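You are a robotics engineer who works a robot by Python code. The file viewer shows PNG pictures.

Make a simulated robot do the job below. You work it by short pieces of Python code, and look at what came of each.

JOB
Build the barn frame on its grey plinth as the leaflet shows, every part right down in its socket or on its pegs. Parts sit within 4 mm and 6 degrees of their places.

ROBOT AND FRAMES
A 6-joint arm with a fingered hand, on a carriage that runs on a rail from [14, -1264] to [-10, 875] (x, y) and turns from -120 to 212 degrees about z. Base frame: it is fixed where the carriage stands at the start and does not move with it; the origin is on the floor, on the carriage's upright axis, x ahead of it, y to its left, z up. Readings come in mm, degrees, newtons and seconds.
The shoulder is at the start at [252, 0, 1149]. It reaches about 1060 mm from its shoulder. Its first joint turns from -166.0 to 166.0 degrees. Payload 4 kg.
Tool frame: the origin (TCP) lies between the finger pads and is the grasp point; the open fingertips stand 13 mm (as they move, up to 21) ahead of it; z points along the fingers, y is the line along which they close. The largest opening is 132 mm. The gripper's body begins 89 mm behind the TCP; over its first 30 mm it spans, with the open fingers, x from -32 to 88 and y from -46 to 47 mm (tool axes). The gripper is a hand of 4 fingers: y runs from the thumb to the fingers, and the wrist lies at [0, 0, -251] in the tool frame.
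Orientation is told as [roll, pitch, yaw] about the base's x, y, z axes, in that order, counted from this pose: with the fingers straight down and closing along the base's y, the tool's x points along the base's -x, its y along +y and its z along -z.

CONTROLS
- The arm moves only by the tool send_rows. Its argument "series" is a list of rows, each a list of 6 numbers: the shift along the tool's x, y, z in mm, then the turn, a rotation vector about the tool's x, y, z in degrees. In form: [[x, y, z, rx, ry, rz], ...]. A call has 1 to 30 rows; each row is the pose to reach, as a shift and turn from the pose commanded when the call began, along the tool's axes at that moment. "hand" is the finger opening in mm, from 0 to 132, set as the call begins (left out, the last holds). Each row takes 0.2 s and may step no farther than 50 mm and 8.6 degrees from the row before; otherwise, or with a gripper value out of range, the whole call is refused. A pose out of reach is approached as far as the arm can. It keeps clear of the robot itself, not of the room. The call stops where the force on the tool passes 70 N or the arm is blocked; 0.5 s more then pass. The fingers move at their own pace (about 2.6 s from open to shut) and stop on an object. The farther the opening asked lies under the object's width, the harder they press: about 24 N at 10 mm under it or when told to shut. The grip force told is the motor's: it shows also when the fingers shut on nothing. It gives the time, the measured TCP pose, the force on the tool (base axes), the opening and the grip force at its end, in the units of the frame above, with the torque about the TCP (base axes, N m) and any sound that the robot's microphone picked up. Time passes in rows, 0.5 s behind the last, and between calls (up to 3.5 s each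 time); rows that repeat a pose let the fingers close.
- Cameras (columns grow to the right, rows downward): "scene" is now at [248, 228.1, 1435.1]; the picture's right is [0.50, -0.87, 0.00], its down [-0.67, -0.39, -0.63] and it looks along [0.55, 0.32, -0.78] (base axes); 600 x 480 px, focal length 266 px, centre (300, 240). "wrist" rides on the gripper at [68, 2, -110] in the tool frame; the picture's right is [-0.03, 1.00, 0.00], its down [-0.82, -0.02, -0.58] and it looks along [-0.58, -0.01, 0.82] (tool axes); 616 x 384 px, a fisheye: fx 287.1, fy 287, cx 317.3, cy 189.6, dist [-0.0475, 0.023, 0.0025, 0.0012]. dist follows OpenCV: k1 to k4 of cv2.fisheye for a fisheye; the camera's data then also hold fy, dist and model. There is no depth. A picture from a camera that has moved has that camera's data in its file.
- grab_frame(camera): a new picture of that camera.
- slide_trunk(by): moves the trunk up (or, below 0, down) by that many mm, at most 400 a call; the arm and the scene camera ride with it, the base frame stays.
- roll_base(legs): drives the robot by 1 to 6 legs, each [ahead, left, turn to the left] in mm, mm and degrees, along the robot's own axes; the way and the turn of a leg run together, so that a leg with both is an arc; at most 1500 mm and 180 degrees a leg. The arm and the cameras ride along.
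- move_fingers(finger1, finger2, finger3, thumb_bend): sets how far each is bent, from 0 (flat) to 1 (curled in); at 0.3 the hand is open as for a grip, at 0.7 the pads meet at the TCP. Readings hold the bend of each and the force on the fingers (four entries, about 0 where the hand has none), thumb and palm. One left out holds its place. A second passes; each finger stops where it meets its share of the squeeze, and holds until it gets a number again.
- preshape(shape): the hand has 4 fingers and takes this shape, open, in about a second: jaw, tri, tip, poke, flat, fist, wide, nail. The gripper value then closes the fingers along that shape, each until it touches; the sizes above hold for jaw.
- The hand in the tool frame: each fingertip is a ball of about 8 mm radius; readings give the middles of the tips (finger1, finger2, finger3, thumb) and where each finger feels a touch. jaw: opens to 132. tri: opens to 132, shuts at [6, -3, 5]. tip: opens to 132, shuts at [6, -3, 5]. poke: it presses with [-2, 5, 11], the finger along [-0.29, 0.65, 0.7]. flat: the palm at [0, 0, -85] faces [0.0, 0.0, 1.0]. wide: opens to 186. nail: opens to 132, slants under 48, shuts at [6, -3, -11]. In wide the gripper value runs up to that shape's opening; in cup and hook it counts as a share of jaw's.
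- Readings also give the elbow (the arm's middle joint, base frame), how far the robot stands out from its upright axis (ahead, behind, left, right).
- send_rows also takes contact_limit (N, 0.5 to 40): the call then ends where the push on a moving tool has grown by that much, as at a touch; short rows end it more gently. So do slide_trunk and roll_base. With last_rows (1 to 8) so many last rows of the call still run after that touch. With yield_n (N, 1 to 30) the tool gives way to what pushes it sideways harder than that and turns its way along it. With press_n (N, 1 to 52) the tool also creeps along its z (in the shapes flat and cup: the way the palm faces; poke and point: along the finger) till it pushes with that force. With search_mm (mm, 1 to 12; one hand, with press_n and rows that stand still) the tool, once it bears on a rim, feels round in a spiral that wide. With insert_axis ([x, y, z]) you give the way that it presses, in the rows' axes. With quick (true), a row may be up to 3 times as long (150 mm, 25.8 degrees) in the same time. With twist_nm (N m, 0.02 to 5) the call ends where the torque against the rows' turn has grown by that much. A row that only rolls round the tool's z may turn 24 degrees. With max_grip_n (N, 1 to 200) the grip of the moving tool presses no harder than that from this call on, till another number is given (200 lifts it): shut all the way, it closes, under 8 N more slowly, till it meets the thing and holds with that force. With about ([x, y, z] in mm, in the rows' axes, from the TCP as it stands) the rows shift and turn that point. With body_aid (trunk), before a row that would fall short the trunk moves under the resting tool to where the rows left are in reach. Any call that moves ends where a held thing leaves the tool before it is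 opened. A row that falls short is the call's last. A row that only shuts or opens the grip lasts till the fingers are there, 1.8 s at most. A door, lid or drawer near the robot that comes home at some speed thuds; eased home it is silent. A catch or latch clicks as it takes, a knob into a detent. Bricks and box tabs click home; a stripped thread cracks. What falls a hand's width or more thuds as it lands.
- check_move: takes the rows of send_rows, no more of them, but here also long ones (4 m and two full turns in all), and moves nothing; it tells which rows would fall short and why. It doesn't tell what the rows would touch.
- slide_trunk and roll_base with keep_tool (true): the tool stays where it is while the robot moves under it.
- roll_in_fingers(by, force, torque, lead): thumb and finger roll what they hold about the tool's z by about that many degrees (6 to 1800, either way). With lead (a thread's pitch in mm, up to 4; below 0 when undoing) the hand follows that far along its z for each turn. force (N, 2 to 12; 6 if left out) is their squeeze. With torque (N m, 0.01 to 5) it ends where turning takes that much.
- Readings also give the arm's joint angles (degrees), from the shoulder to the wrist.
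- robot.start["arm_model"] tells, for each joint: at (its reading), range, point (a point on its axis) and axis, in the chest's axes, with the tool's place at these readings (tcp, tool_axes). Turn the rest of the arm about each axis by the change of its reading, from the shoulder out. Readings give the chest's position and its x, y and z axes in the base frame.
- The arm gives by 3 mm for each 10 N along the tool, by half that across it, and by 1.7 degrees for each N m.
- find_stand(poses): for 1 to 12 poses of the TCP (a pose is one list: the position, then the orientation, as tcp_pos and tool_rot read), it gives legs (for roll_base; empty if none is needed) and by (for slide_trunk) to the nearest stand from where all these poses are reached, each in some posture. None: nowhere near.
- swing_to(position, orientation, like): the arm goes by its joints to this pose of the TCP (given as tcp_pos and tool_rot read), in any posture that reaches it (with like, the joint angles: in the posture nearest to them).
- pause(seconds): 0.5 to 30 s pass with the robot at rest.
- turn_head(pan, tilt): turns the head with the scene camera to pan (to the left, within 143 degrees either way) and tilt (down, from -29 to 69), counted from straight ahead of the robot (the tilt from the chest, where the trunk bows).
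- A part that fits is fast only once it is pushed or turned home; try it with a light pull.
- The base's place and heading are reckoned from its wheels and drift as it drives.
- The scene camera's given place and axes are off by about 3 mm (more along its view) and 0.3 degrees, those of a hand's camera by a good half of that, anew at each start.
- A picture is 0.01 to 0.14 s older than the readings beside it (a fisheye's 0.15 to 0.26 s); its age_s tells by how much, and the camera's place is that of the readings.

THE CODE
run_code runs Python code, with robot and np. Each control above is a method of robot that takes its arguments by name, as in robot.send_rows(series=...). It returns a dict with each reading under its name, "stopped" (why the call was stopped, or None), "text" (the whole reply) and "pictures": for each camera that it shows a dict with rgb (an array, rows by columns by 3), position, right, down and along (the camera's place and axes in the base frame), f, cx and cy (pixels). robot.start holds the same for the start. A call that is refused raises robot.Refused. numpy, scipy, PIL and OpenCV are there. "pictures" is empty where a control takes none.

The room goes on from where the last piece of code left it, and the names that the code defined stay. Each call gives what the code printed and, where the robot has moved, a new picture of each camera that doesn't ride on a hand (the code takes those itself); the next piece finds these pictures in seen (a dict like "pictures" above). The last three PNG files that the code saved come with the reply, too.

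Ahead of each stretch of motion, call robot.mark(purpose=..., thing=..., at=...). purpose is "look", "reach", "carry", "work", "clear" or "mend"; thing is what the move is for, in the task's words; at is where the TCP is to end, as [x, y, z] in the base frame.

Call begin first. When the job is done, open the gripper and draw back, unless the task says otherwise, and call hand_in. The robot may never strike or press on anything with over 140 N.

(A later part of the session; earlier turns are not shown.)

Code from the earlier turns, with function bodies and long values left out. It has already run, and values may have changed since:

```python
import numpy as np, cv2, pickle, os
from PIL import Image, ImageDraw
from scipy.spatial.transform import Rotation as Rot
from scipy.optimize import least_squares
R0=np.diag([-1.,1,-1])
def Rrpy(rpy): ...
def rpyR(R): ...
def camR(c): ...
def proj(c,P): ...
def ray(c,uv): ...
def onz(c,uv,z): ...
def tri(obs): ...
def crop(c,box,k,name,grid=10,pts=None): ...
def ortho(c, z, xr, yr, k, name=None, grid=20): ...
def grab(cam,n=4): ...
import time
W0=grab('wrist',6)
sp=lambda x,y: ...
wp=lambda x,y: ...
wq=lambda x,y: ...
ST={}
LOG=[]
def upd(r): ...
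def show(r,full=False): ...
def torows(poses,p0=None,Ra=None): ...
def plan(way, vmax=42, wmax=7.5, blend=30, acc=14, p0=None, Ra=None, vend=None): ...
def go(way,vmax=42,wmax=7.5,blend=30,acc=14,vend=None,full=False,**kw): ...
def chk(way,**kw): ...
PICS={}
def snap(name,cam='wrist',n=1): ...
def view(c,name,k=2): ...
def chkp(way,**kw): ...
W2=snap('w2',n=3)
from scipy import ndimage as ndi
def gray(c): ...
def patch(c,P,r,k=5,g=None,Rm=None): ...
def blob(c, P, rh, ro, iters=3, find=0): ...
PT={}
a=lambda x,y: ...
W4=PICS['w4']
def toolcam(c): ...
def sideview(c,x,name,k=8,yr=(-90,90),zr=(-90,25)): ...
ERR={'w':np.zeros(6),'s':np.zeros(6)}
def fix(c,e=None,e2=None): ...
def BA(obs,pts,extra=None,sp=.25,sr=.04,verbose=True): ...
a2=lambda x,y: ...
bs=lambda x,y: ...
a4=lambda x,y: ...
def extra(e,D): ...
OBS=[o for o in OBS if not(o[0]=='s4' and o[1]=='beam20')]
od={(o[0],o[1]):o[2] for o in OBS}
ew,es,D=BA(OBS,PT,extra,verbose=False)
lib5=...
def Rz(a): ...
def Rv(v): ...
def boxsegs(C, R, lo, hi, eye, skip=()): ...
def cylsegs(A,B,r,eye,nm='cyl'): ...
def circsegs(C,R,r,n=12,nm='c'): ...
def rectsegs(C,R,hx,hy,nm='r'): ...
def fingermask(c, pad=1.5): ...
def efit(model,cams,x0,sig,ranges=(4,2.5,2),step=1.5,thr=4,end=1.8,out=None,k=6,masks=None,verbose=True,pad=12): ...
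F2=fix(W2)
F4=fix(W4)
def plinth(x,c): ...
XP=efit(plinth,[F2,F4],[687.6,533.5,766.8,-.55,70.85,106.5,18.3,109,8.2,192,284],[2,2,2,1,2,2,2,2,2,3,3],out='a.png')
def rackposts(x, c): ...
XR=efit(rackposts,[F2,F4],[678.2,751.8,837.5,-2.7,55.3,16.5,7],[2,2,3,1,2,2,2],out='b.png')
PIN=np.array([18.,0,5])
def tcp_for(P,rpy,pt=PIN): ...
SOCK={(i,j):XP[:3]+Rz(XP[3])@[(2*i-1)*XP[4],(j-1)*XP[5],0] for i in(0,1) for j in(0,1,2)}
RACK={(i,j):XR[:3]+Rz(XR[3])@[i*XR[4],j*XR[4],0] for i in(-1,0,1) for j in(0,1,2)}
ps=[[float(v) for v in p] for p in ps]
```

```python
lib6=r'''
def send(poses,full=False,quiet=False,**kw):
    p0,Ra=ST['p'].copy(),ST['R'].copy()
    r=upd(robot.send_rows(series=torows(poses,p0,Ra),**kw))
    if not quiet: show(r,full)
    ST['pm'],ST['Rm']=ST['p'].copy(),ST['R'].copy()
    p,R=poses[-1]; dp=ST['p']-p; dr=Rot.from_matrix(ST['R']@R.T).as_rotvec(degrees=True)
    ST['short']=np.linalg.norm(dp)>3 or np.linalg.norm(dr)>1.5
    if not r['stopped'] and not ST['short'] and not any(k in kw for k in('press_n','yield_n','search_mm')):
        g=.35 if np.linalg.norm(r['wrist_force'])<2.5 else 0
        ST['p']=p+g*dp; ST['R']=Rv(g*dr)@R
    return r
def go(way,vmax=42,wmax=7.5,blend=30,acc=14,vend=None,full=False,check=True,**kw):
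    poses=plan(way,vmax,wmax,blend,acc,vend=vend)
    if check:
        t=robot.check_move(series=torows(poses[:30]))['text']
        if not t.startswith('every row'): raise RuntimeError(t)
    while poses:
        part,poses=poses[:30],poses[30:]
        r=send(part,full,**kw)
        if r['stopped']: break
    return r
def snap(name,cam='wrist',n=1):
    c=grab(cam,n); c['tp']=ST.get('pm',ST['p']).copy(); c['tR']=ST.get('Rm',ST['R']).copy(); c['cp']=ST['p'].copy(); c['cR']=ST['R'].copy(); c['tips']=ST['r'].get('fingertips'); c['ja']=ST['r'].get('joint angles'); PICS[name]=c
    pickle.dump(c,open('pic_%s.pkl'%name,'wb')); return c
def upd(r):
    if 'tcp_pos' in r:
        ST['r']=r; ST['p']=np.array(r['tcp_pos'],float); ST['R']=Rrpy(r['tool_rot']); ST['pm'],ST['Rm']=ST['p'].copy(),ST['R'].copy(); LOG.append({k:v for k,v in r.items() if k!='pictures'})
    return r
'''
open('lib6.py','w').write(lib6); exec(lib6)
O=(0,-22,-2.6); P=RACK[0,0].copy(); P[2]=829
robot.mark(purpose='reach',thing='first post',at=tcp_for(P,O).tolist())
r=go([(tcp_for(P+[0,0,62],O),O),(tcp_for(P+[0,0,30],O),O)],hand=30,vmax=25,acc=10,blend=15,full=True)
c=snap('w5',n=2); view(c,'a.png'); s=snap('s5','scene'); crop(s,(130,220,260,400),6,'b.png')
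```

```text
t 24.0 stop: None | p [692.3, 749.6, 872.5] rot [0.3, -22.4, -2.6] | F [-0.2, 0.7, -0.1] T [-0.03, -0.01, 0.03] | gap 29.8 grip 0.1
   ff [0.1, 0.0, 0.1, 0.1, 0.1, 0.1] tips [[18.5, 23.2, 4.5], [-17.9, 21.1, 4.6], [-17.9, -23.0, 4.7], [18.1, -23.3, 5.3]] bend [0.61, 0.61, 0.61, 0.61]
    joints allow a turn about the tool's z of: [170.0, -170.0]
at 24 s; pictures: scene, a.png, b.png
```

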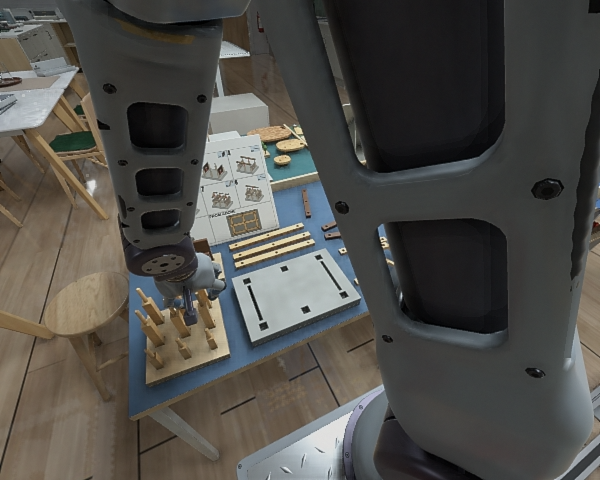

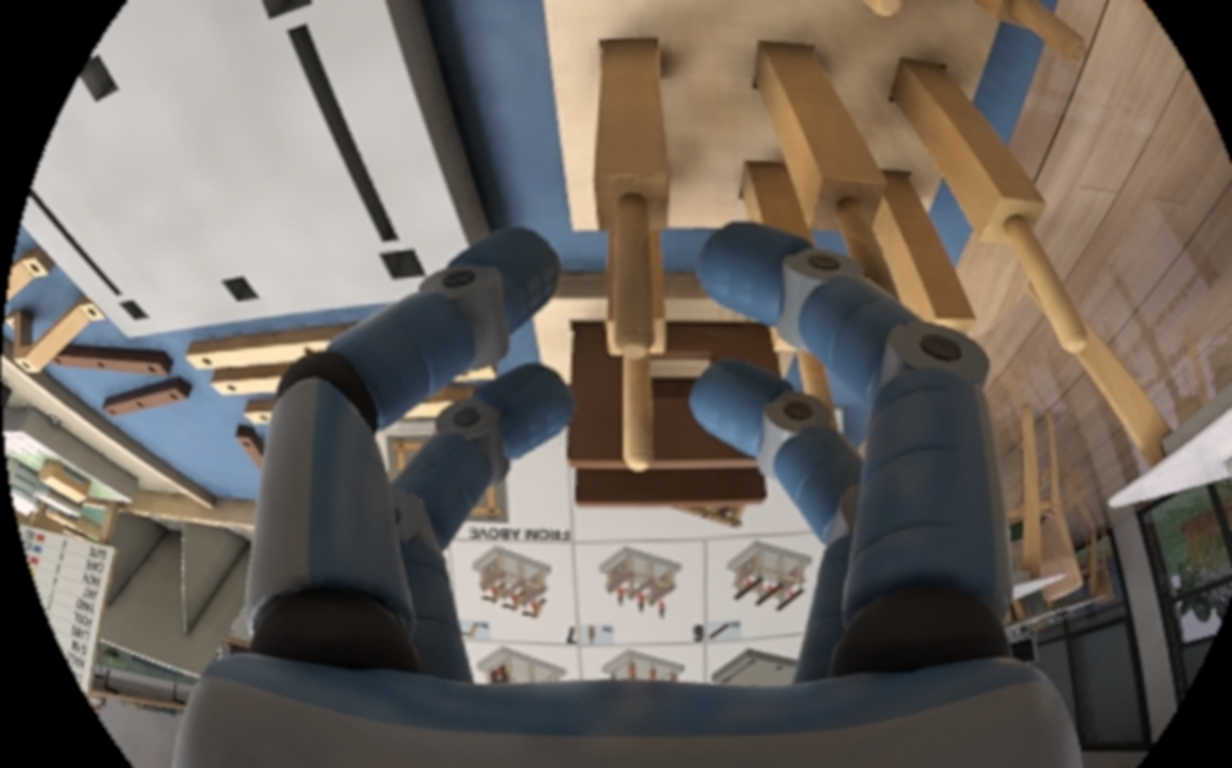

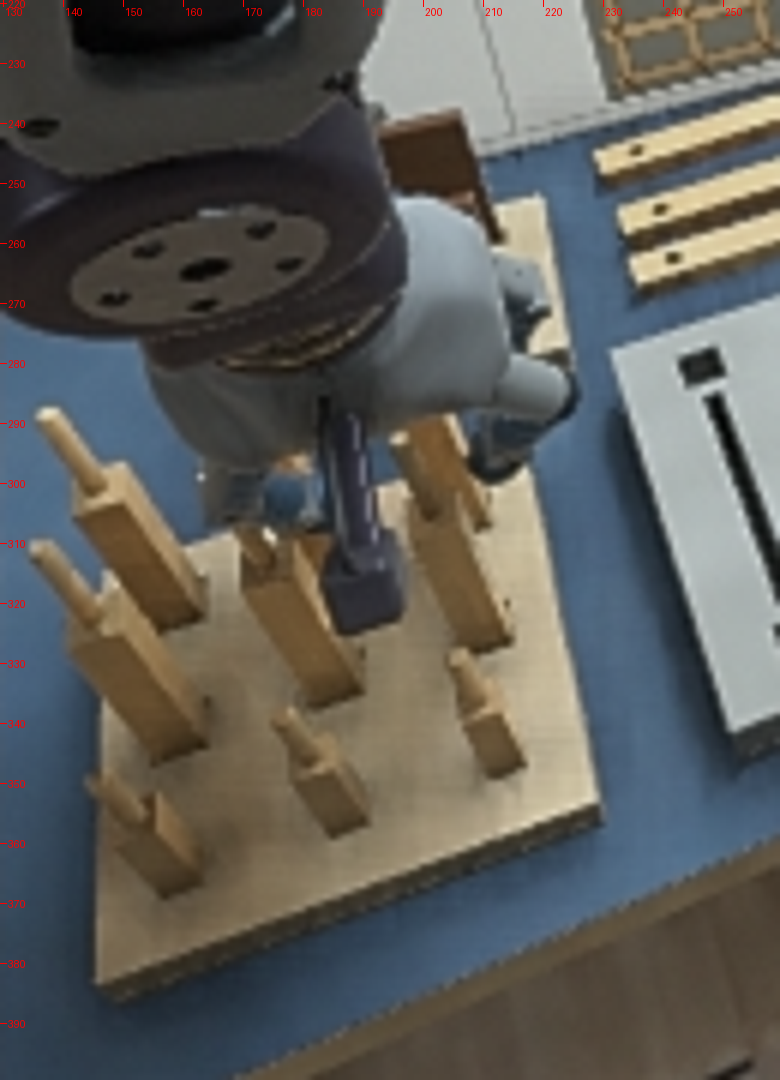

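```python
def withcam(segs,c,e):
    c2=fix(c,e); M=camR(c).T@camR(c2); f=lambda P:c['position']+M@(P-c2['position'])
    return [(f(a),f(b),n) for a,b,n in segs]
def rackplate(x,zt): 
    return rectsegs(np.array([*(x[:2]),zt]),Rz(x[3]),x[7]/2,x[7]/2,'rp')
names=['w2','w4','w5']
PICS['w2']['which']=F2['which'];PICS['w4']['which']=F4['which'];PICS['w5']['which']={'e':(0,0),'a':(0,1),'b':(0,2)}
for i,n in enumerate(names): PICS[n]['idx']=i
def glob(x,c):
    i=c['idx']; e=x[18:24]+x[24+6*i:30+6*i]
    return withcam(plinth(x[:11],c)+rackposts(x[11:18],c),c,e)
x0=np.r_[XP,XR,ERR['w'],np.zeros(18)]
sg=np.r_[[2,2,2,1,2,2,2,2,2,3,3],[2,2,3,1,2,2,2],[.5,1.5,1.5,.15,.15,.15],([.15]*3+[.03]*3)*3]
t=time.time(); XG=efit(glob,[PICS[n] for n in names],x0,sg,ranges=(3,2),out='a.png',step=2.5); print(time.time()-t)
```

```text
fit [686.01 534.31 771.3   -0.55  70.65 106.23  18.22 109.38   8.06 192.23 283.7  677.24 752.28 840.43  -2.72  55.67  17.99   8.14   1.38   0.95  -3.89  -0.07
  -0.07   0.07  -0.04   0.     0.09  -0.02  -0.     0.02  -0.04   0.08  -0.97   0.01   0.04  -0.07   0.73  -0.07  -0.04   0.    -0.09   0.01] +- [0.86 0.65 0.93 0.1  0.15 0.23 0.07 0.33 0.05 0.41 0.6  0.74 0.54 0.86 0.11 0.13 0.05 0.07 0.49 0.86 0.79 0.04 0.07 0.07 0.15 0.14 0.18 0.03 0.03 0.03 0.15
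 0.16 0.29 0.03 0.04 0.03 0.2  0.17 0.15 0.03 0.05 0.03] n 2030 med 0.12 inl 0.95
5.098904609680176
at 24 s; pictures: a.png
```

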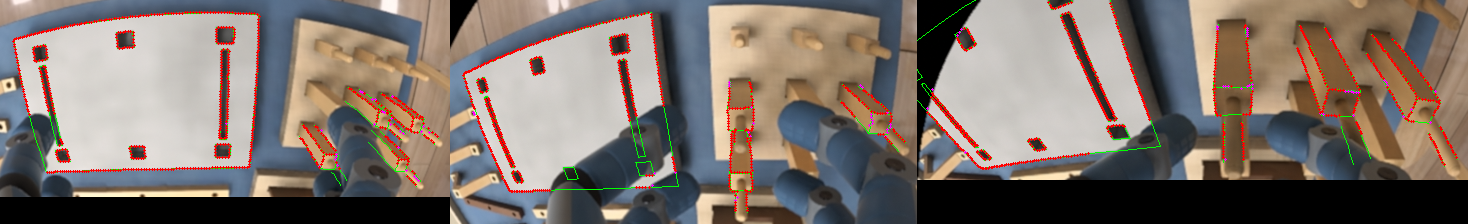

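```python
TC=[toolcam(PICS[n]) for n in('w2','w4','w5')]
for t in TC: print(t['position'],Rot.from_matrix(camR(t)@camR(TC[0]).T).as_rotvec(degrees=True))
TCAM=dict(TC[0]); TCAM['position']=np.array([68.2,2.1,-109.5]); 
M=Rot.from_matrix([camR(t) for t in TC]+[np.array([W0['right'],W0['down'],W0['along']])@R0]*2).mean().as_matrix(); TCAM['right'],TCAM['down'],TCAM['along']=M
def tcam(c):
    d=dict(c)
    for k in('position','right','down','along'): d[k]=TCAM[k]
    return d
def tipsm(x,c):
    c2=fix(c,np.r_[x[:3],ERR['w'][3:]]); o=[]
    for i,tp in enumerate(c['tips']):
        tp=np.array(tp); s=np.sign(tp[1]); dd=np.array([0,-s*np.interp(abs(tp[1]),[24,74],[.68,.1]),1.]); dd/=np.linalg.norm(dd); tp=tp+dd*x[4]
        v=tp-c2['position']; v/=np.linalg.norm(v); e1=dd-v*(v@dd); e1/=np.linalg.norm(e1); e2=np.cross(v,e1)
        an=np.radians(np.linspace(-85,85,12)); P=tp+x[3]*(np.outer(np.cos(an),e1)+np.outer(np.sin(an),e2))
        o+=[(P[j],P[j+1],'c%d_%d'%(i,j)) for j in range(11)]
    return withcam(o,c,np.r_[x[:3],ERR['w'][3:]])
cs=[tcam(PICS[n]) for n in('w2','w4','w5')]
xt=efit(tipsm,cs,[1.5,0,-1,8.5,0],[3,3,3,2,2],ranges=(7,5,3,2),masks=[np.zeros((384,616),bool)]*3,out='a.png',end=.5)
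ims=[]
for c in cs:
    pts=np.concatenate([proj(c,[s[0]]) for s in tipsm(xt,c)])
    ims.append(crop(c,(130,100,500,230),4,'b.png',grid=0,pts=pts))
im=Image.new('RGB',(1480,1560)); [im.paste(q,(0,520*i)) for i,q in enumerate(ims)]; im.save('b.png')
```

```text
[  68.91    1.74 -110.  ] [0. 0. 0.]
[  68.17    1.98 -108.84] [ 0.16  0.17 -0.1 ]
[  67.7     2.05 -108.58] [0.05 0.   0.  ]
fit [ 0.07  1.73 -4.89 10.72 -6.85] +- [0.03 0.05 0.12 0.05 0.12] n 426 med 0.80 inl 0.46
at 24 s; pictures: a.png, b.png
```

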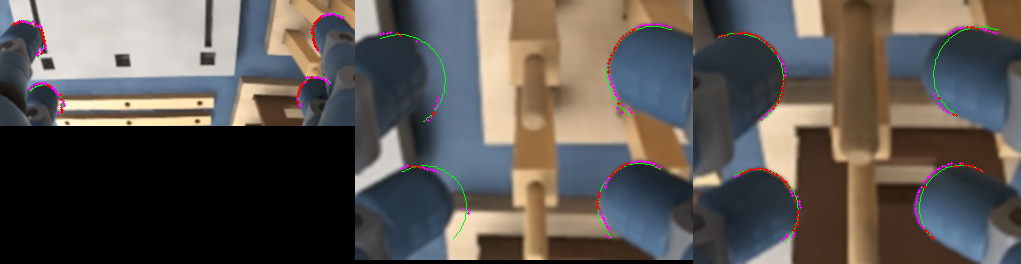

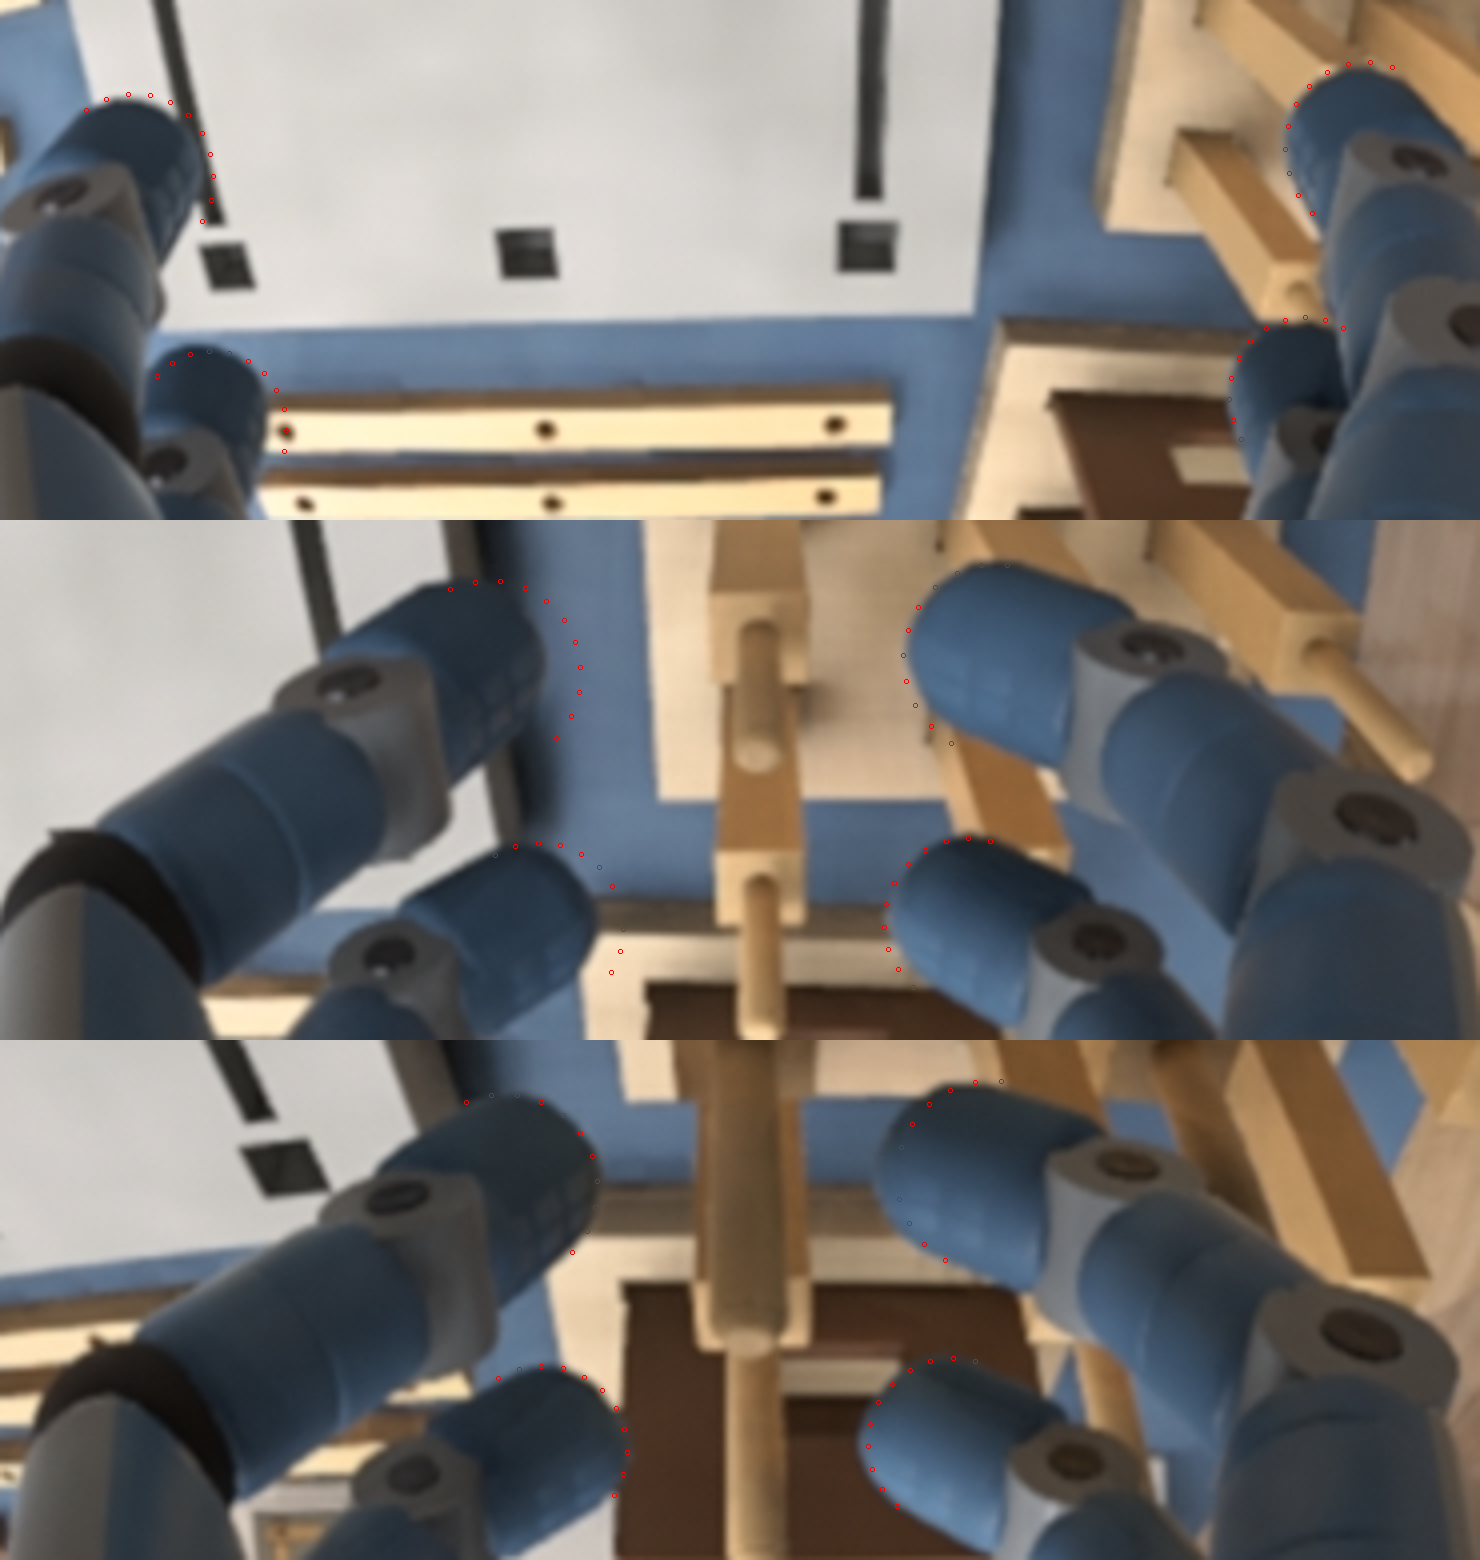

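```python
x0=np.r_[XG[:18],[.3,.5,-2,0,0,0],np.zeros(18)]
sg=np.r_[[5,5,5,1,2,2,2,2,2,3,3],[5,5,5,1,2,2,2],[.5,1.5,2,.15,.15,.15],([.45]*3+[.07]*3)*3]
XG=efit(glob,[PICS[n] for n in names],x0,sg,ranges=(3,2),step=2.5)
ERR['w']=XG[18:24].copy(); XP=XG[:11].copy(); XR=XG[11:18].copy()
SOCK={(i,j):XP[:3]+Rz(XP[3])@[(2*i-1)*XP[4],(j-1)*XP[5],0] for i in(0,1) for j in(0,1,2)}
RACK={(i,j):XR[:3]+Rz(XR[3])@[i*XR[4],j*XR[4],0] for i in(-1,0,1) for j in(0,1,2)}
P=RACK[0,0]-[0,0,9]; print(P, ST['p']+ST['R']@PIN)
robot.mark(purpose='reach',thing='first post',at=tcp_for(P,O).tolist())
r=go([(tcp_for(P,O),O)],vmax=8,acc=5,contact_limit=5,full=True)
c=snap('w6',n=2); view(c,'a.png')
```

```text
fit [686.12 533.59 770.98  -0.47  70.51 106.    18.17 109.18   8.04 191.85 283.11 677.1  751.12 840.04  -2.62  55.58  17.97   8.12   0.28   0.57  -3.53  -0.06
  -0.01   0.01  -0.09  -0.08   0.58  -0.05   0.01   0.02  -0.31   0.26  -0.75   0.04   0.05  -0.07   0.51  -0.14  -0.06  -0.01  -0.08   0.04] +- [1.35 0.88 1.47 0.14 0.28 0.42 0.09 0.49 0.06 0.76 1.12 1.32 0.73 1.41 0.14 0.23 0.08 0.07 0.5  1.31 1.5  0.06 0.09 0.1  0.42 0.38 0.75 0.06 0.05 0.06 0.47
 0.39 0.69 0.06 0.06 0.06 0.49 0.43 0.44 0.05 0.07 0.05] n 2033 med 0.11 inl 0.95
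[677.1  751.12 831.04] [677.98 751.28 859.71]
t 25.7 stop: None | p [691.7, 749.8, 842.1] rot [0.3, -22.4, -2.6] | F [-0.6, 0.2, 0.4] T [-0.02, -0.03, 0.0] | gap 29.8 grip 0.1
   ff [0.0, 0.0, 0.0, 0.0, 0.0, 0.0] tips [[18.5, 23.2, 4.5], [-17.9, 21.1, 4.6], [-17.9, -23.0, 4.7], [18.1, -23.3, 5.3]] bend [0.61, 0.61, 0.61, 0.61]
    joints allow a turn about the tool's z of: [150.0, -190.0]
at 26 s; pictures: scene, a.png
```

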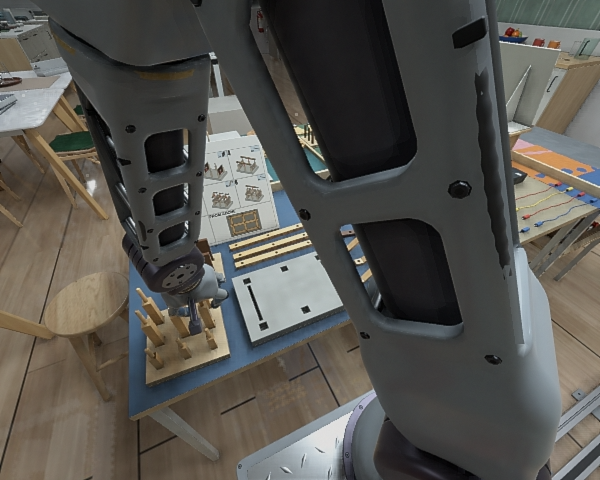

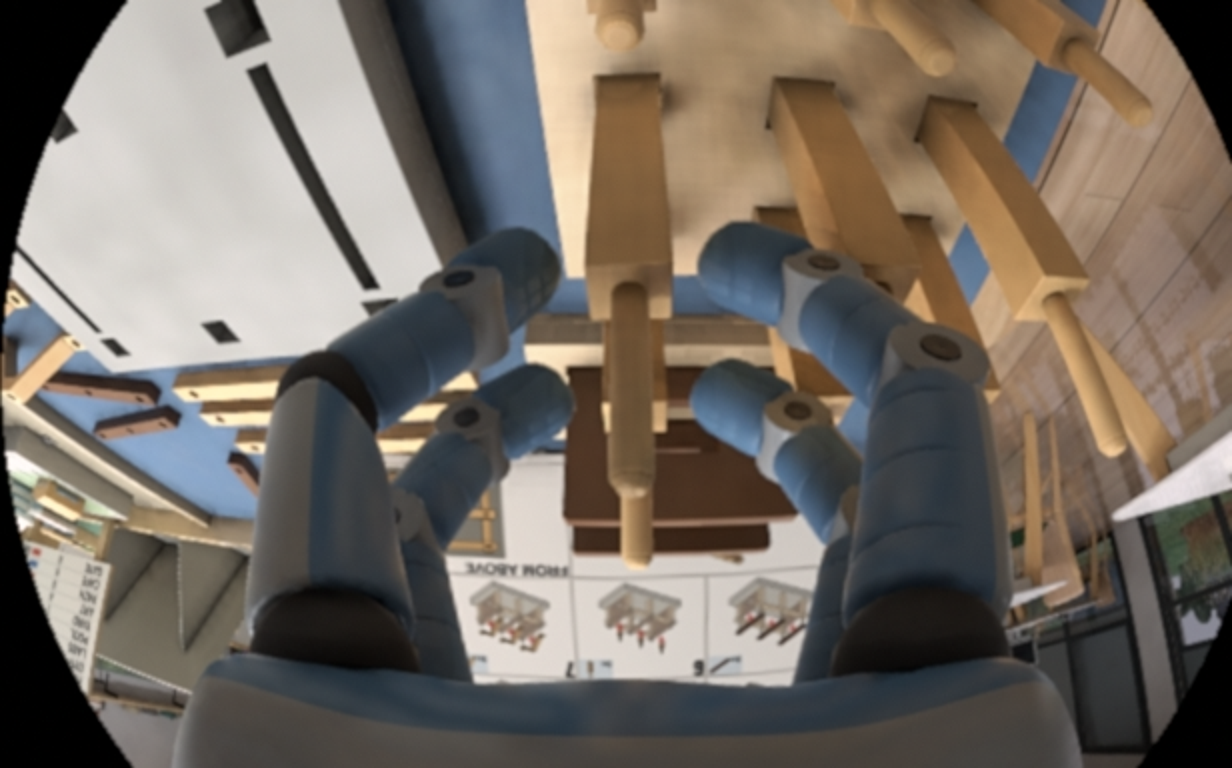

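```python
def hold(n=1,**kw): return send([(ST['p'].copy(),ST['R'].copy())]*n,**kw)
r=hold(1,hand=6,full=True)
c=snap('w7',n=2); view(c,'a.png')
```

```text
t 27.0 stop: None | p [691.6, 750.0, 842.3] rot [0.3, -22.4, -2.6] | F [0.7, 0.0, -0.1] T [0.02, 0.0, 0.0] | gap 10.7 grip 12.9
   ff [14.3, 0.0, 0.0, 0.0, 14.2, 0.0] tips [[18.0, 14.6, 4.9], [-18.6, 4.8, 2.1], [-17.5, -6.8, 1.9], [18.0, -13.0, 5.2]] bend [0.66, 0.72, 0.72, 0.67]
    mean force: [-0.04, -0.01, 0.25] / touch: [[18.3, 10.2, 5.1], -, -, [18.3, -8.2, 5.8]] / joints allow a turn about the tool's z of: [150.0, -190.0]
at 27 s; pictures: scene, a.png
```

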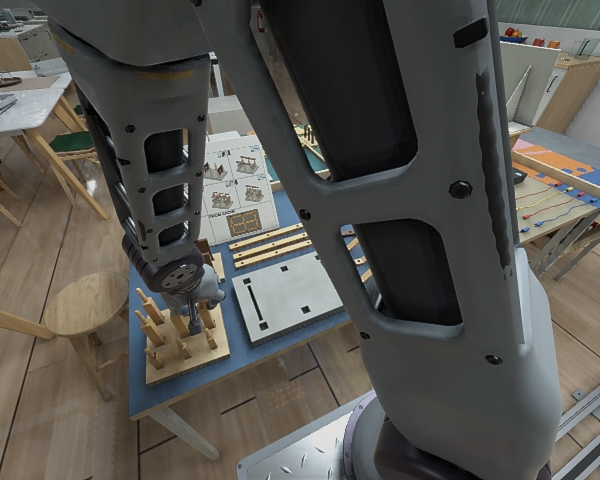

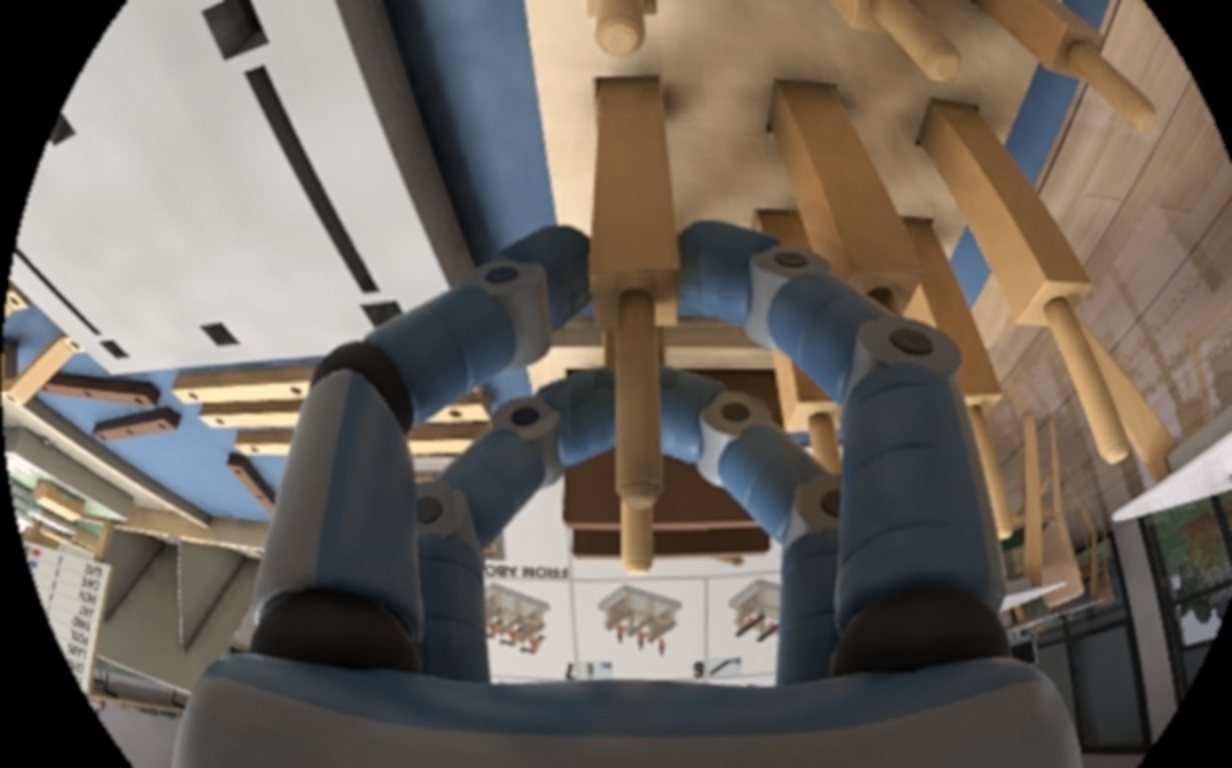

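```python
def shift(a,b,box=(20,20,260,170)):
    x0,y0,x1,y1=box; A=gray(a)[y0:y1,x0:x1];B=gray(b)[y0:y1,x0:x1]
    w=np.eye(2,3,dtype=np.float32); cv2.findTransformECC(A,B,w,cv2.MOTION_TRANSLATION,(3,50,1e-5)); return w[:,2]
bx=(90,5,240,110)
print(shift(PICS['w6'],PICS['w7'],bx),shift(PICS['w2'],PICS['w3'],(200,30,380,170)))
print(PICS['w6']['position'],PICS['w7']['position'],camR(PICS['w6'])[2].round(4).tolist(),camR(PICS['w7'])[2].round(4).tolist())
for i in range(3):
    q=robot.grab_frame(camera='wrist'); c=q['pictures']['wrist']; print(q['text'],c['position'],c['age_s'],shift(PICS['w7'],c,bx))
```

```text
[-0.84  1.15] [ 0.   -0.01]
[589.5 757.2 917.2] [589.4 757.4 917.4] [0.8435, -0.0508, -0.5347] [0.8437, -0.0508, -0.5344]
taken [589.4 757.4 917.4] 0.248 [-0.  0.]
taken [589.4 757.4 917.4] 0.248 [0. 0.]
taken [589.4 757.4 917.4] 0.248 [-0.  0.]
at 27 s; pictures: none, as the robot has not moved
```

```python
def go(way,vmax=42,wmax=7.5,blend=30,acc=14,vend=None,full=False,check=True,settle=0,**kw):
    poses=plan(way,vmax,wmax,blend,acc,vend=vend); poses+=[poses[-1]]*settle
    if check:
        t=robot.check_move(series=torows(poses[:30]))['text']
        if not t.startswith('every row'): raise RuntimeError(t)
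    while poses:
        part,poses=poses[:30],poses[30:]
        r=send(part,full,**kw)
        if r['stopped']: break
    return r
def pin(): return ST['p']+ST['R']@PIN
P0=pin(); O2=(0,-22,-.5); Q=np.r_[SOCK[1,0][:2],P0[2]+42]-[0,1,0]
robot.mark(purpose='carry',thing='first post',at=tcp_for(Q-[0,0,40],O2).tolist())
r=go([(ST['p']+[0,0,25],O),(ST['p']+[0,0,50],O),(tcp_for([680,660,P0[2]+50],O),O),(tcp_for(Q,O2),O2)],vmax=36,acc=7,blend=22,settle=2,full=True)
c=snap('w8',n=2); view(c,'a.png'); crop(c,(250,10,380,150),9,'b.png')
```

```text
t 30.8 stop: None | p [769.0, 424.7, 885.1] rot [-0.4, -22.1, -0.8] | F [-0.2, 0.9, -0.1] T [-0.03, 0.01, 0.0] | gap 10.3 grip 10.3
   ff [10.7, 0.0, 0.0, 0.1, 10.8, 0.0] tips [[18.0, 16.2, 4.4], [-18.6, 4.8, 2.1], [-17.5, -6.8, 1.9], [18.0, -13.0, 5.2]] bend [0.66, 0.72, 0.71, 0.67]
    mean force: [-0.13, -0.3, -0.38] / touch: [[18.4, 9.4, 5.7], -, -, [17.6, -8.1, 5.0]] / joints allow a turn about the tool's z of: [310.0, -40.0]
at 31 s; pictures: scene, a.png, b.png
```

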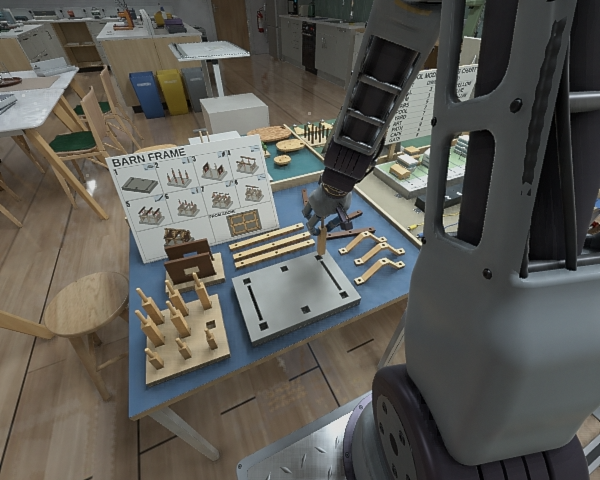

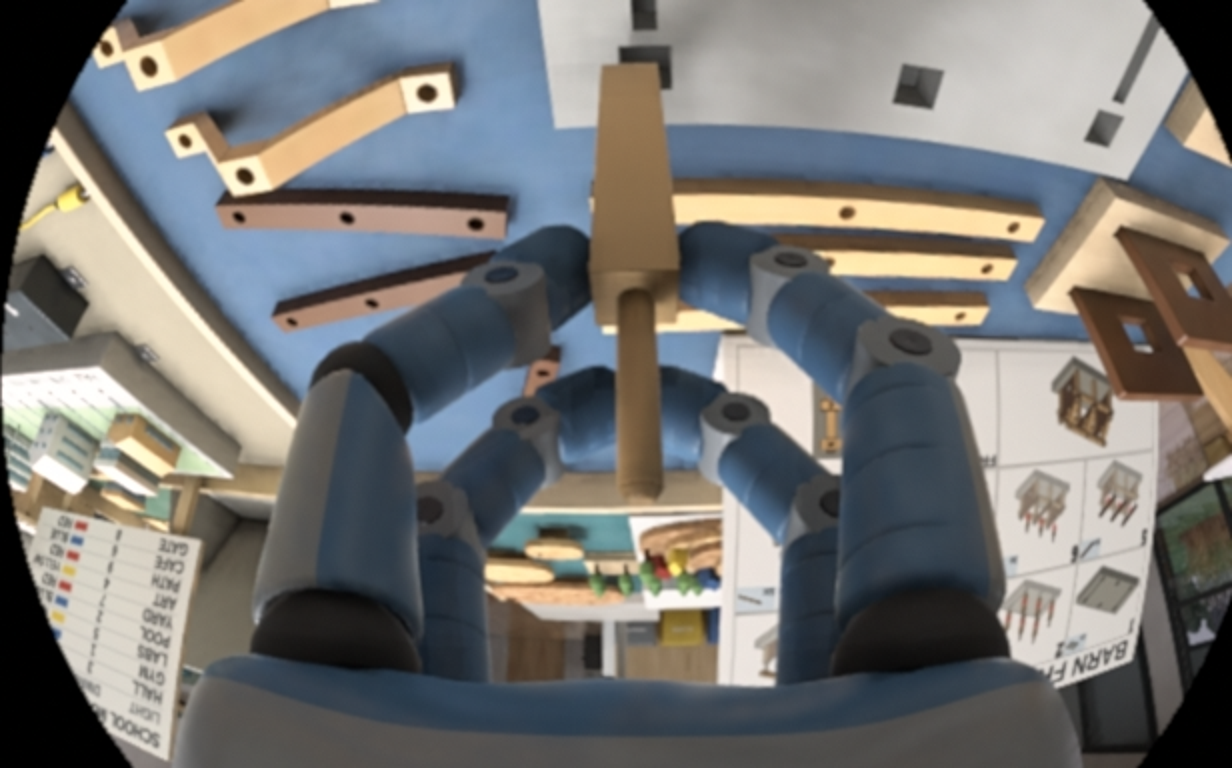

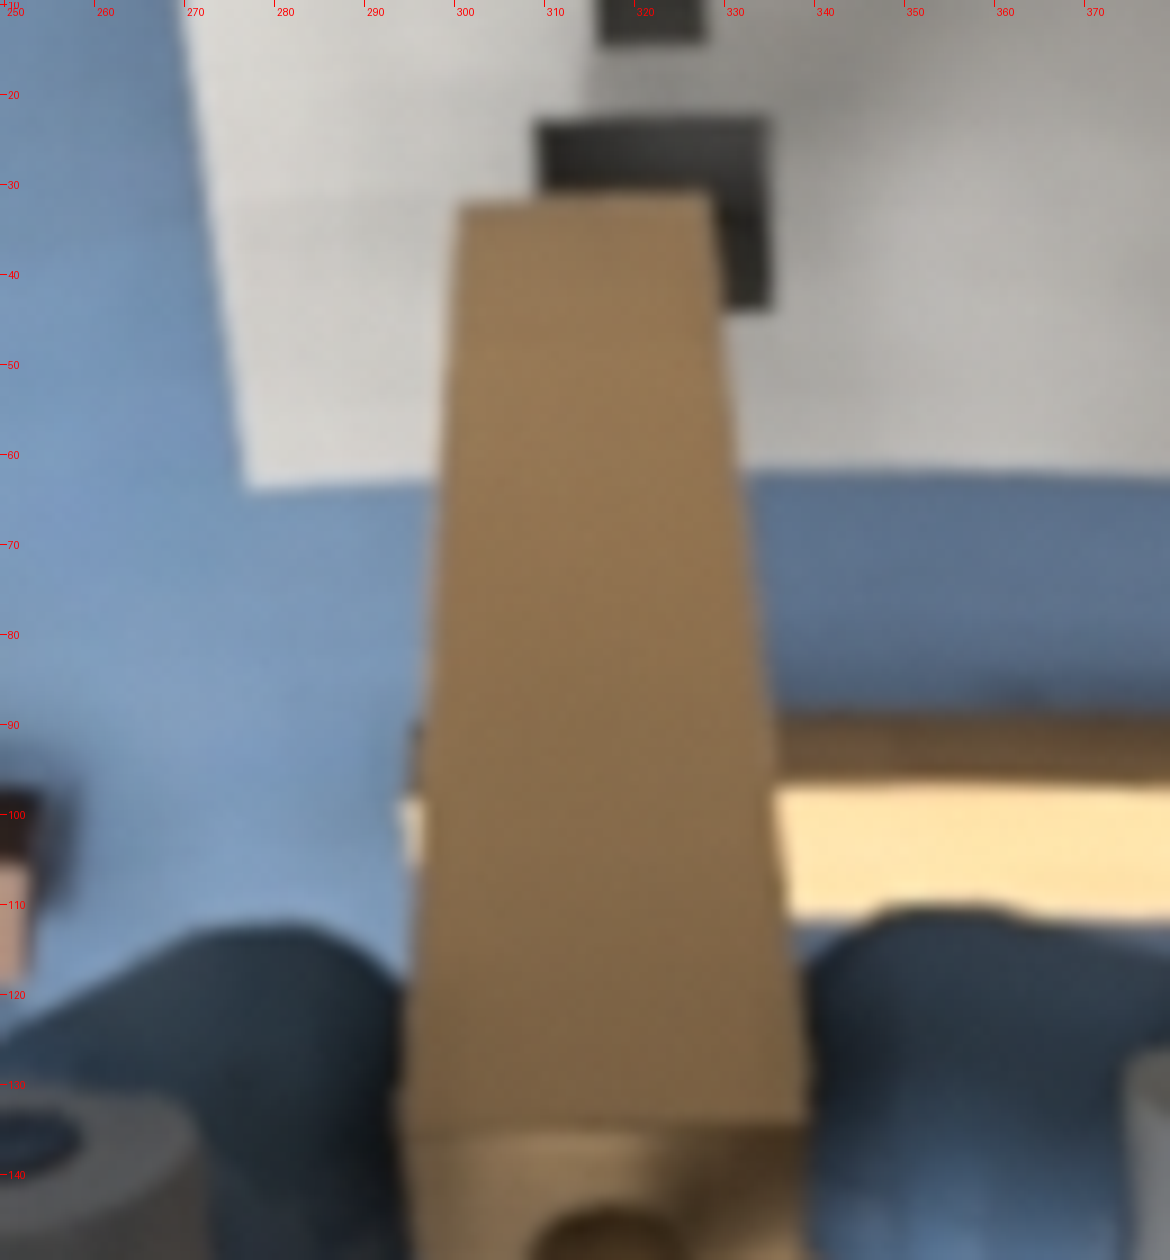

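```python
def postm(x,c,L=None):
    # x: shoulder centre, rotvec, length, width, pegdia, peglen
    C=np.array(x[:3]);R=Rv(x[3:6]);w=x[7]/2
    o=boxsegs(C,R,[-w,-w,-x[6]],[w,w,0],c['position'],skip=c.get('skip',()))
    o+=cylsegs(C+R@[0,0,12],C+R@[0,0,x[9]-4],x[8]/2,c['position'],'g')
    return o
nomask=[np.zeros((384,616),bool)]
F7=fix(PICS['w7']);F8=fix(PICS['w8']);F7['skip']=('z-',)
x7=efit(postm,[F7],[*RACK[0,0],0,0,-2.6,80,18,8.1,44],[3,3,3,2,2,3,.01,.05,.2,.01],masks=nomask,out='a.png',thr=2.5)
x8=efit(postm,[F8],[*(pin()+[0,0,9]),0,0,-.5,95,18,8.1,44],[3,3,3,2,2,3,8,.05,.2,.01],masks=nomask,out='b.png',thr=2.5,ranges=(8,4,2.5,2))
def incam(c,x): return camR(c)@(x[:3]-c['position']),Rot.from_matrix(camR(c)@Rv(x[3:6])).as_rotvec(degrees=True)
print(incam(F7,x7),incam(F8,x8))
m=fingermask(F8); m[28:140,292:342]=True
xp=efit(plinth,[F8],XP,[4,4,4,1,.01,.01,.5,.01,.5,.01,.01],masks=[m],out='c.png',ranges=(6,3,2))
print('bottom',x8[:3]+Rv(x8[3:6])@[0,0,-x8[6]],'socket',xp[:3]+Rz(xp[3])@[xp[4],-xp[5],0],'pin',pin(),ST['pm']+ST['Rm']@PIN)
```

```text
fit [678.16 752.5  840.03  -0.35  -0.97  -3.    80.    17.99   8.25  44.  ] +- [0.44 0.03 0.41 0.05 0.64 0.32 0.01 0.05 0.08 0.01] n 241 med 0.26 inl 0.79
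fit [755.36 426.16 884.95  -0.94   0.66  -1.15  93.82  18.     8.31  44.  ] +- [0.32 0.02 0.28 0.03 0.2  0.27 0.65 0.05 0.05 0.01] n 310 med 0.22 inl 0.87
(array([ -0.07, -18.6 , 119.99]), array([-94.23, -91.88, -50.71])) (array([ -0.02, -17.06, 120.22]), array([-93.53, -90.68, -51.46]))
fit [687.11 536.51 772.04  -0.53  70.51 106.    18.5  109.18   8.29 191.85 283.11] +- [0.04 0.03 0.04 0.02 0.01 0.01 0.07 0.01 0.08 0.01 0.01] n 461 med 0.06 inl 0.99
bottom [754.26 424.63 791.15] socket [756.64 429.87 772.04] pin [755.22 425.61 873.16] [754.2  424.87 873.7 ]
at 31 s; pictures: a.png, b.png, c.png
```

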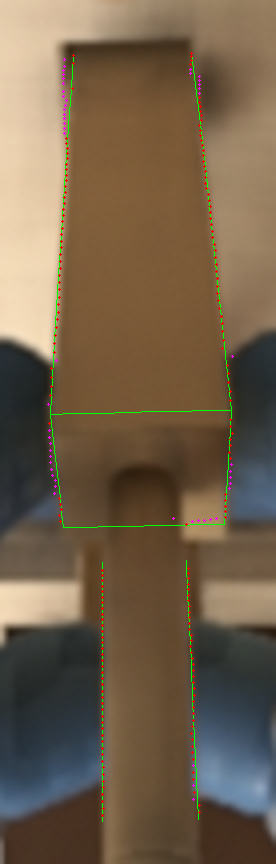

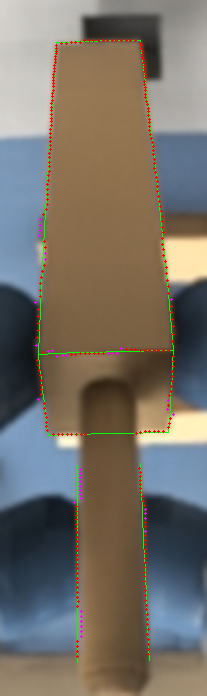

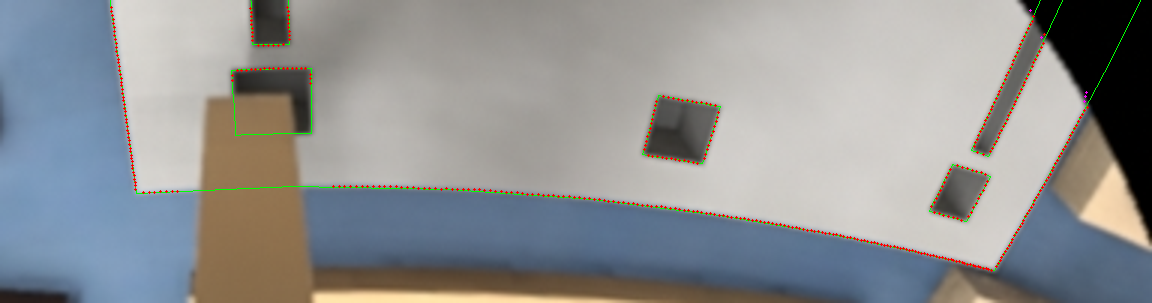

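```python
XP[6]=18.4;XP[8]=8.2
def locate(c,mask=None,sp=2.,sr=.4,out=None,extra=None,ranges=(7,3,2),e0=None,verbose=True):
    c0=fix(c)
    def mod(x,cc): return withcam(plinth(XP,cc)+(extra(fix(cc,x)) if extra else []),cc,x)
    m=fingermask(c0) if mask is None else mask
    v,u=np.mgrid[:384,:616]; m=m|(np.hypot(u-317,v-190)>300)
    e=efit(mod,[c0],np.zeros(6) if e0 is None else e0,[sp]*3+[sr]*3,masks=[m],out=out,ranges=ranges,verbose=verbose)
    c1=fix(c0,e); c1['dpos']=c1['position']-c0['position']; c1['drot']=Rot.from_matrix(camR(c1).T@camR(c0)).as_rotvec(degrees=True)
    if verbose: print('   camera correction (base axes)',c1['dpos'],c1['drot'])
    return c1
for n in('w2','w4','w5','w7'): locate(PICS[n]); print(n,PICS[n]['ja'])
L8=locate(PICS['w8'],m); print(PICS['w8']['ja'])
x8=efit(postm,[L8],x8-np.r_[1,3,1,np.zeros(7)],[3,3,3,2,2,3,8,.05,.2,.01],masks=nomask,out='b.png',thr=2.5,ranges=(4,2.5,2))
print('bottom',x8[:3]+Rv(x8[3:6])@[0,0,-x8[6]],'socket',SOCK[1,0])
crop(PICS['w8'],(285,120,350,260),9,'a.png')
```

```text
fit [-0.35  0.16  0.59 -0.01  0.04  0.03] +- [0.28 0.3  0.1  0.05 0.04 0.02] n 818 med 0.11 inl 1.00
   camera correction (base axes) [ 0.46 -0.37 -0.39] [ 0.06 -0.01 -0.  ]
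w2 [-11.5, 3.4, 0.0, 130.8, 0.0, 45.7, -78.5]
fit [-0.52  1.   -1.09  0.12  0.11 -0.02] +- [0.12 0.32 0.21 0.05 0.03 0.03] n 625 med 0.07 inl 0.98
   camera correction (base axes) [ 0.17 -0.52  1.47] [0.09 0.12 0.08]
w4 [-30.5, 15.3, 0.0, 123.7, 0.2, 41.3, -58.0]
fit [ 0.62  0.19 -0.06  0.04 -0.09  0.06] +- [0.1  0.24 0.17 0.04 0.03 0.03] n 525 med 0.06 inl 1.00
   camera correction (base axes) [0.09 0.62 0.21] [ 0.01  0.04 -0.1 ]
w5 [-36.2, 17.6, 0.0, 135.7, -57.9, 16.1, 3.2]
fit [-0.17 -0.73 -0.76  0.19  0.02  0.08] +- [0.1  0.21 0.15 0.04 0.03 0.03] n 514 med 0.06 inl 1.00
   camera correction (base axes) [-1.04 -0.09 -0.21] [ 0.09  0.18 -0.03]
w7 [-36.4, 21.6, 0.0, 136.4, -73.9, 14.2, 19.9]
fit [-2.99 -0.9   0.21  0.12  0.05 -0.04] +- [0.19 0.34 0.26 0.1  0.04 0.03] n 409 med 0.06 inl 1.00
   camera correction (base axes) [-0.43 -2.97 -0.88] [0.   0.12 0.07]
[15.6, 17.7, 0.0, 131.7, 29.7, 10.5, -133.2]
fit [754.77 423.29 883.88  -0.94   0.8   -1.1   93.78  18.     8.32  44.  ] +- [0.32 0.02 0.28 0.03 0.2  0.26 0.65 0.05 0.05 0.01] n 310 med 0.23 inl 0.86
bottom [753.46 421.77 790.12] socket [755.76 427.02 770.98]
at 31 s; pictures: b.png, a.png
```

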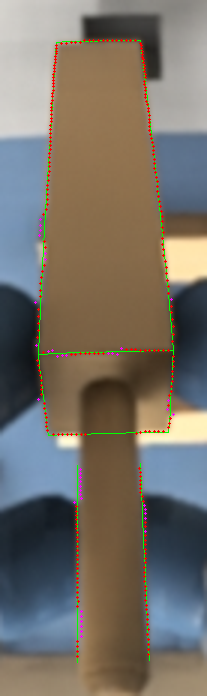

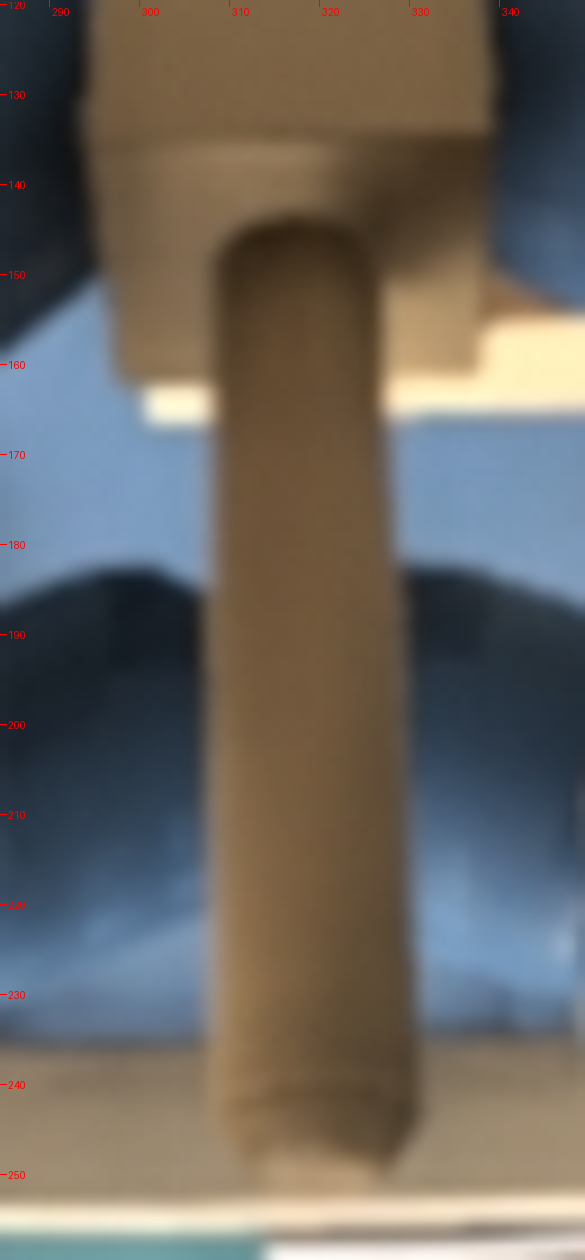

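```python
names=['w2','w4','w5','w7','w8']
PICS['w7']['which']={'a':(0,1),'b':(0,2)};PICS['w8']['which']={}
for i,n in enumerate(names): PICS[n]['idx']=i
ms=[fingermask(PICS[n]) for n in names]; ms[4][28:140,292:342]=True
v_,u_=np.mgrid[:384,:616]; VIG=np.hypot(u_-317,v_-190)>300; ms=[q|VIG for q in ms]
x0=np.r_[XG[:18],[.3,.5,-2,0,0,0],np.zeros(30)]
good=[.25]*3+[.05]*3; lag=[1.2]*3+[.12]*3
sg=np.r_[[5,5,5,1,2,2,2,2,2,3,3],[5,5,5,1,2,2,2],[.5,1.5,2,.15,.15,.15],good,lag,lag,good,good]
XG2=efit(glob,[PICS[n] for n in names],x0,sg,ranges=(8,4,3,2),step=2.5,masks=ms,out='a.png')
```

```text
fit [687.14 535.45 775.43  -0.43  70.01 105.21  18.18 108.56   8.06 190.5  280.95 678.01 751.33 844.15  -2.57  55.15  17.79   8.05   0.23   2.91  -4.06   0.02
   0.05  -0.01   0.94   0.07   0.17  -0.17   0.01   0.03  -0.13   0.71  -1.5   -0.03   0.03  -0.07   0.79   1.06   0.13  -0.09  -0.1    0.05  -0.04   0.01
  -0.56   0.04   0.     0.01  -0.15  -0.11   0.04   0.02   0.01  -0.05] +- [1.12 0.57 1.41 0.08 0.11 0.14 0.05 0.23 0.04 0.28 0.37 1.23 0.59 1.35 0.09 0.1  0.04 0.05 0.5  1.43 1.12 0.06 0.07 0.06 0.32 0.25 0.33 0.07 0.04 0.04 0.28
 0.44 0.41 0.06 0.04 0.04 0.26 0.25 0.5  0.06 0.04 0.04 0.24 0.23 0.5  0.06 0.03 0.04 0.31 0.25 0.25 0.05 0.04 0.04] n 2829 med 0.11 inl 0.96
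at 31 s; pictures: none, as the robot has not moved
```

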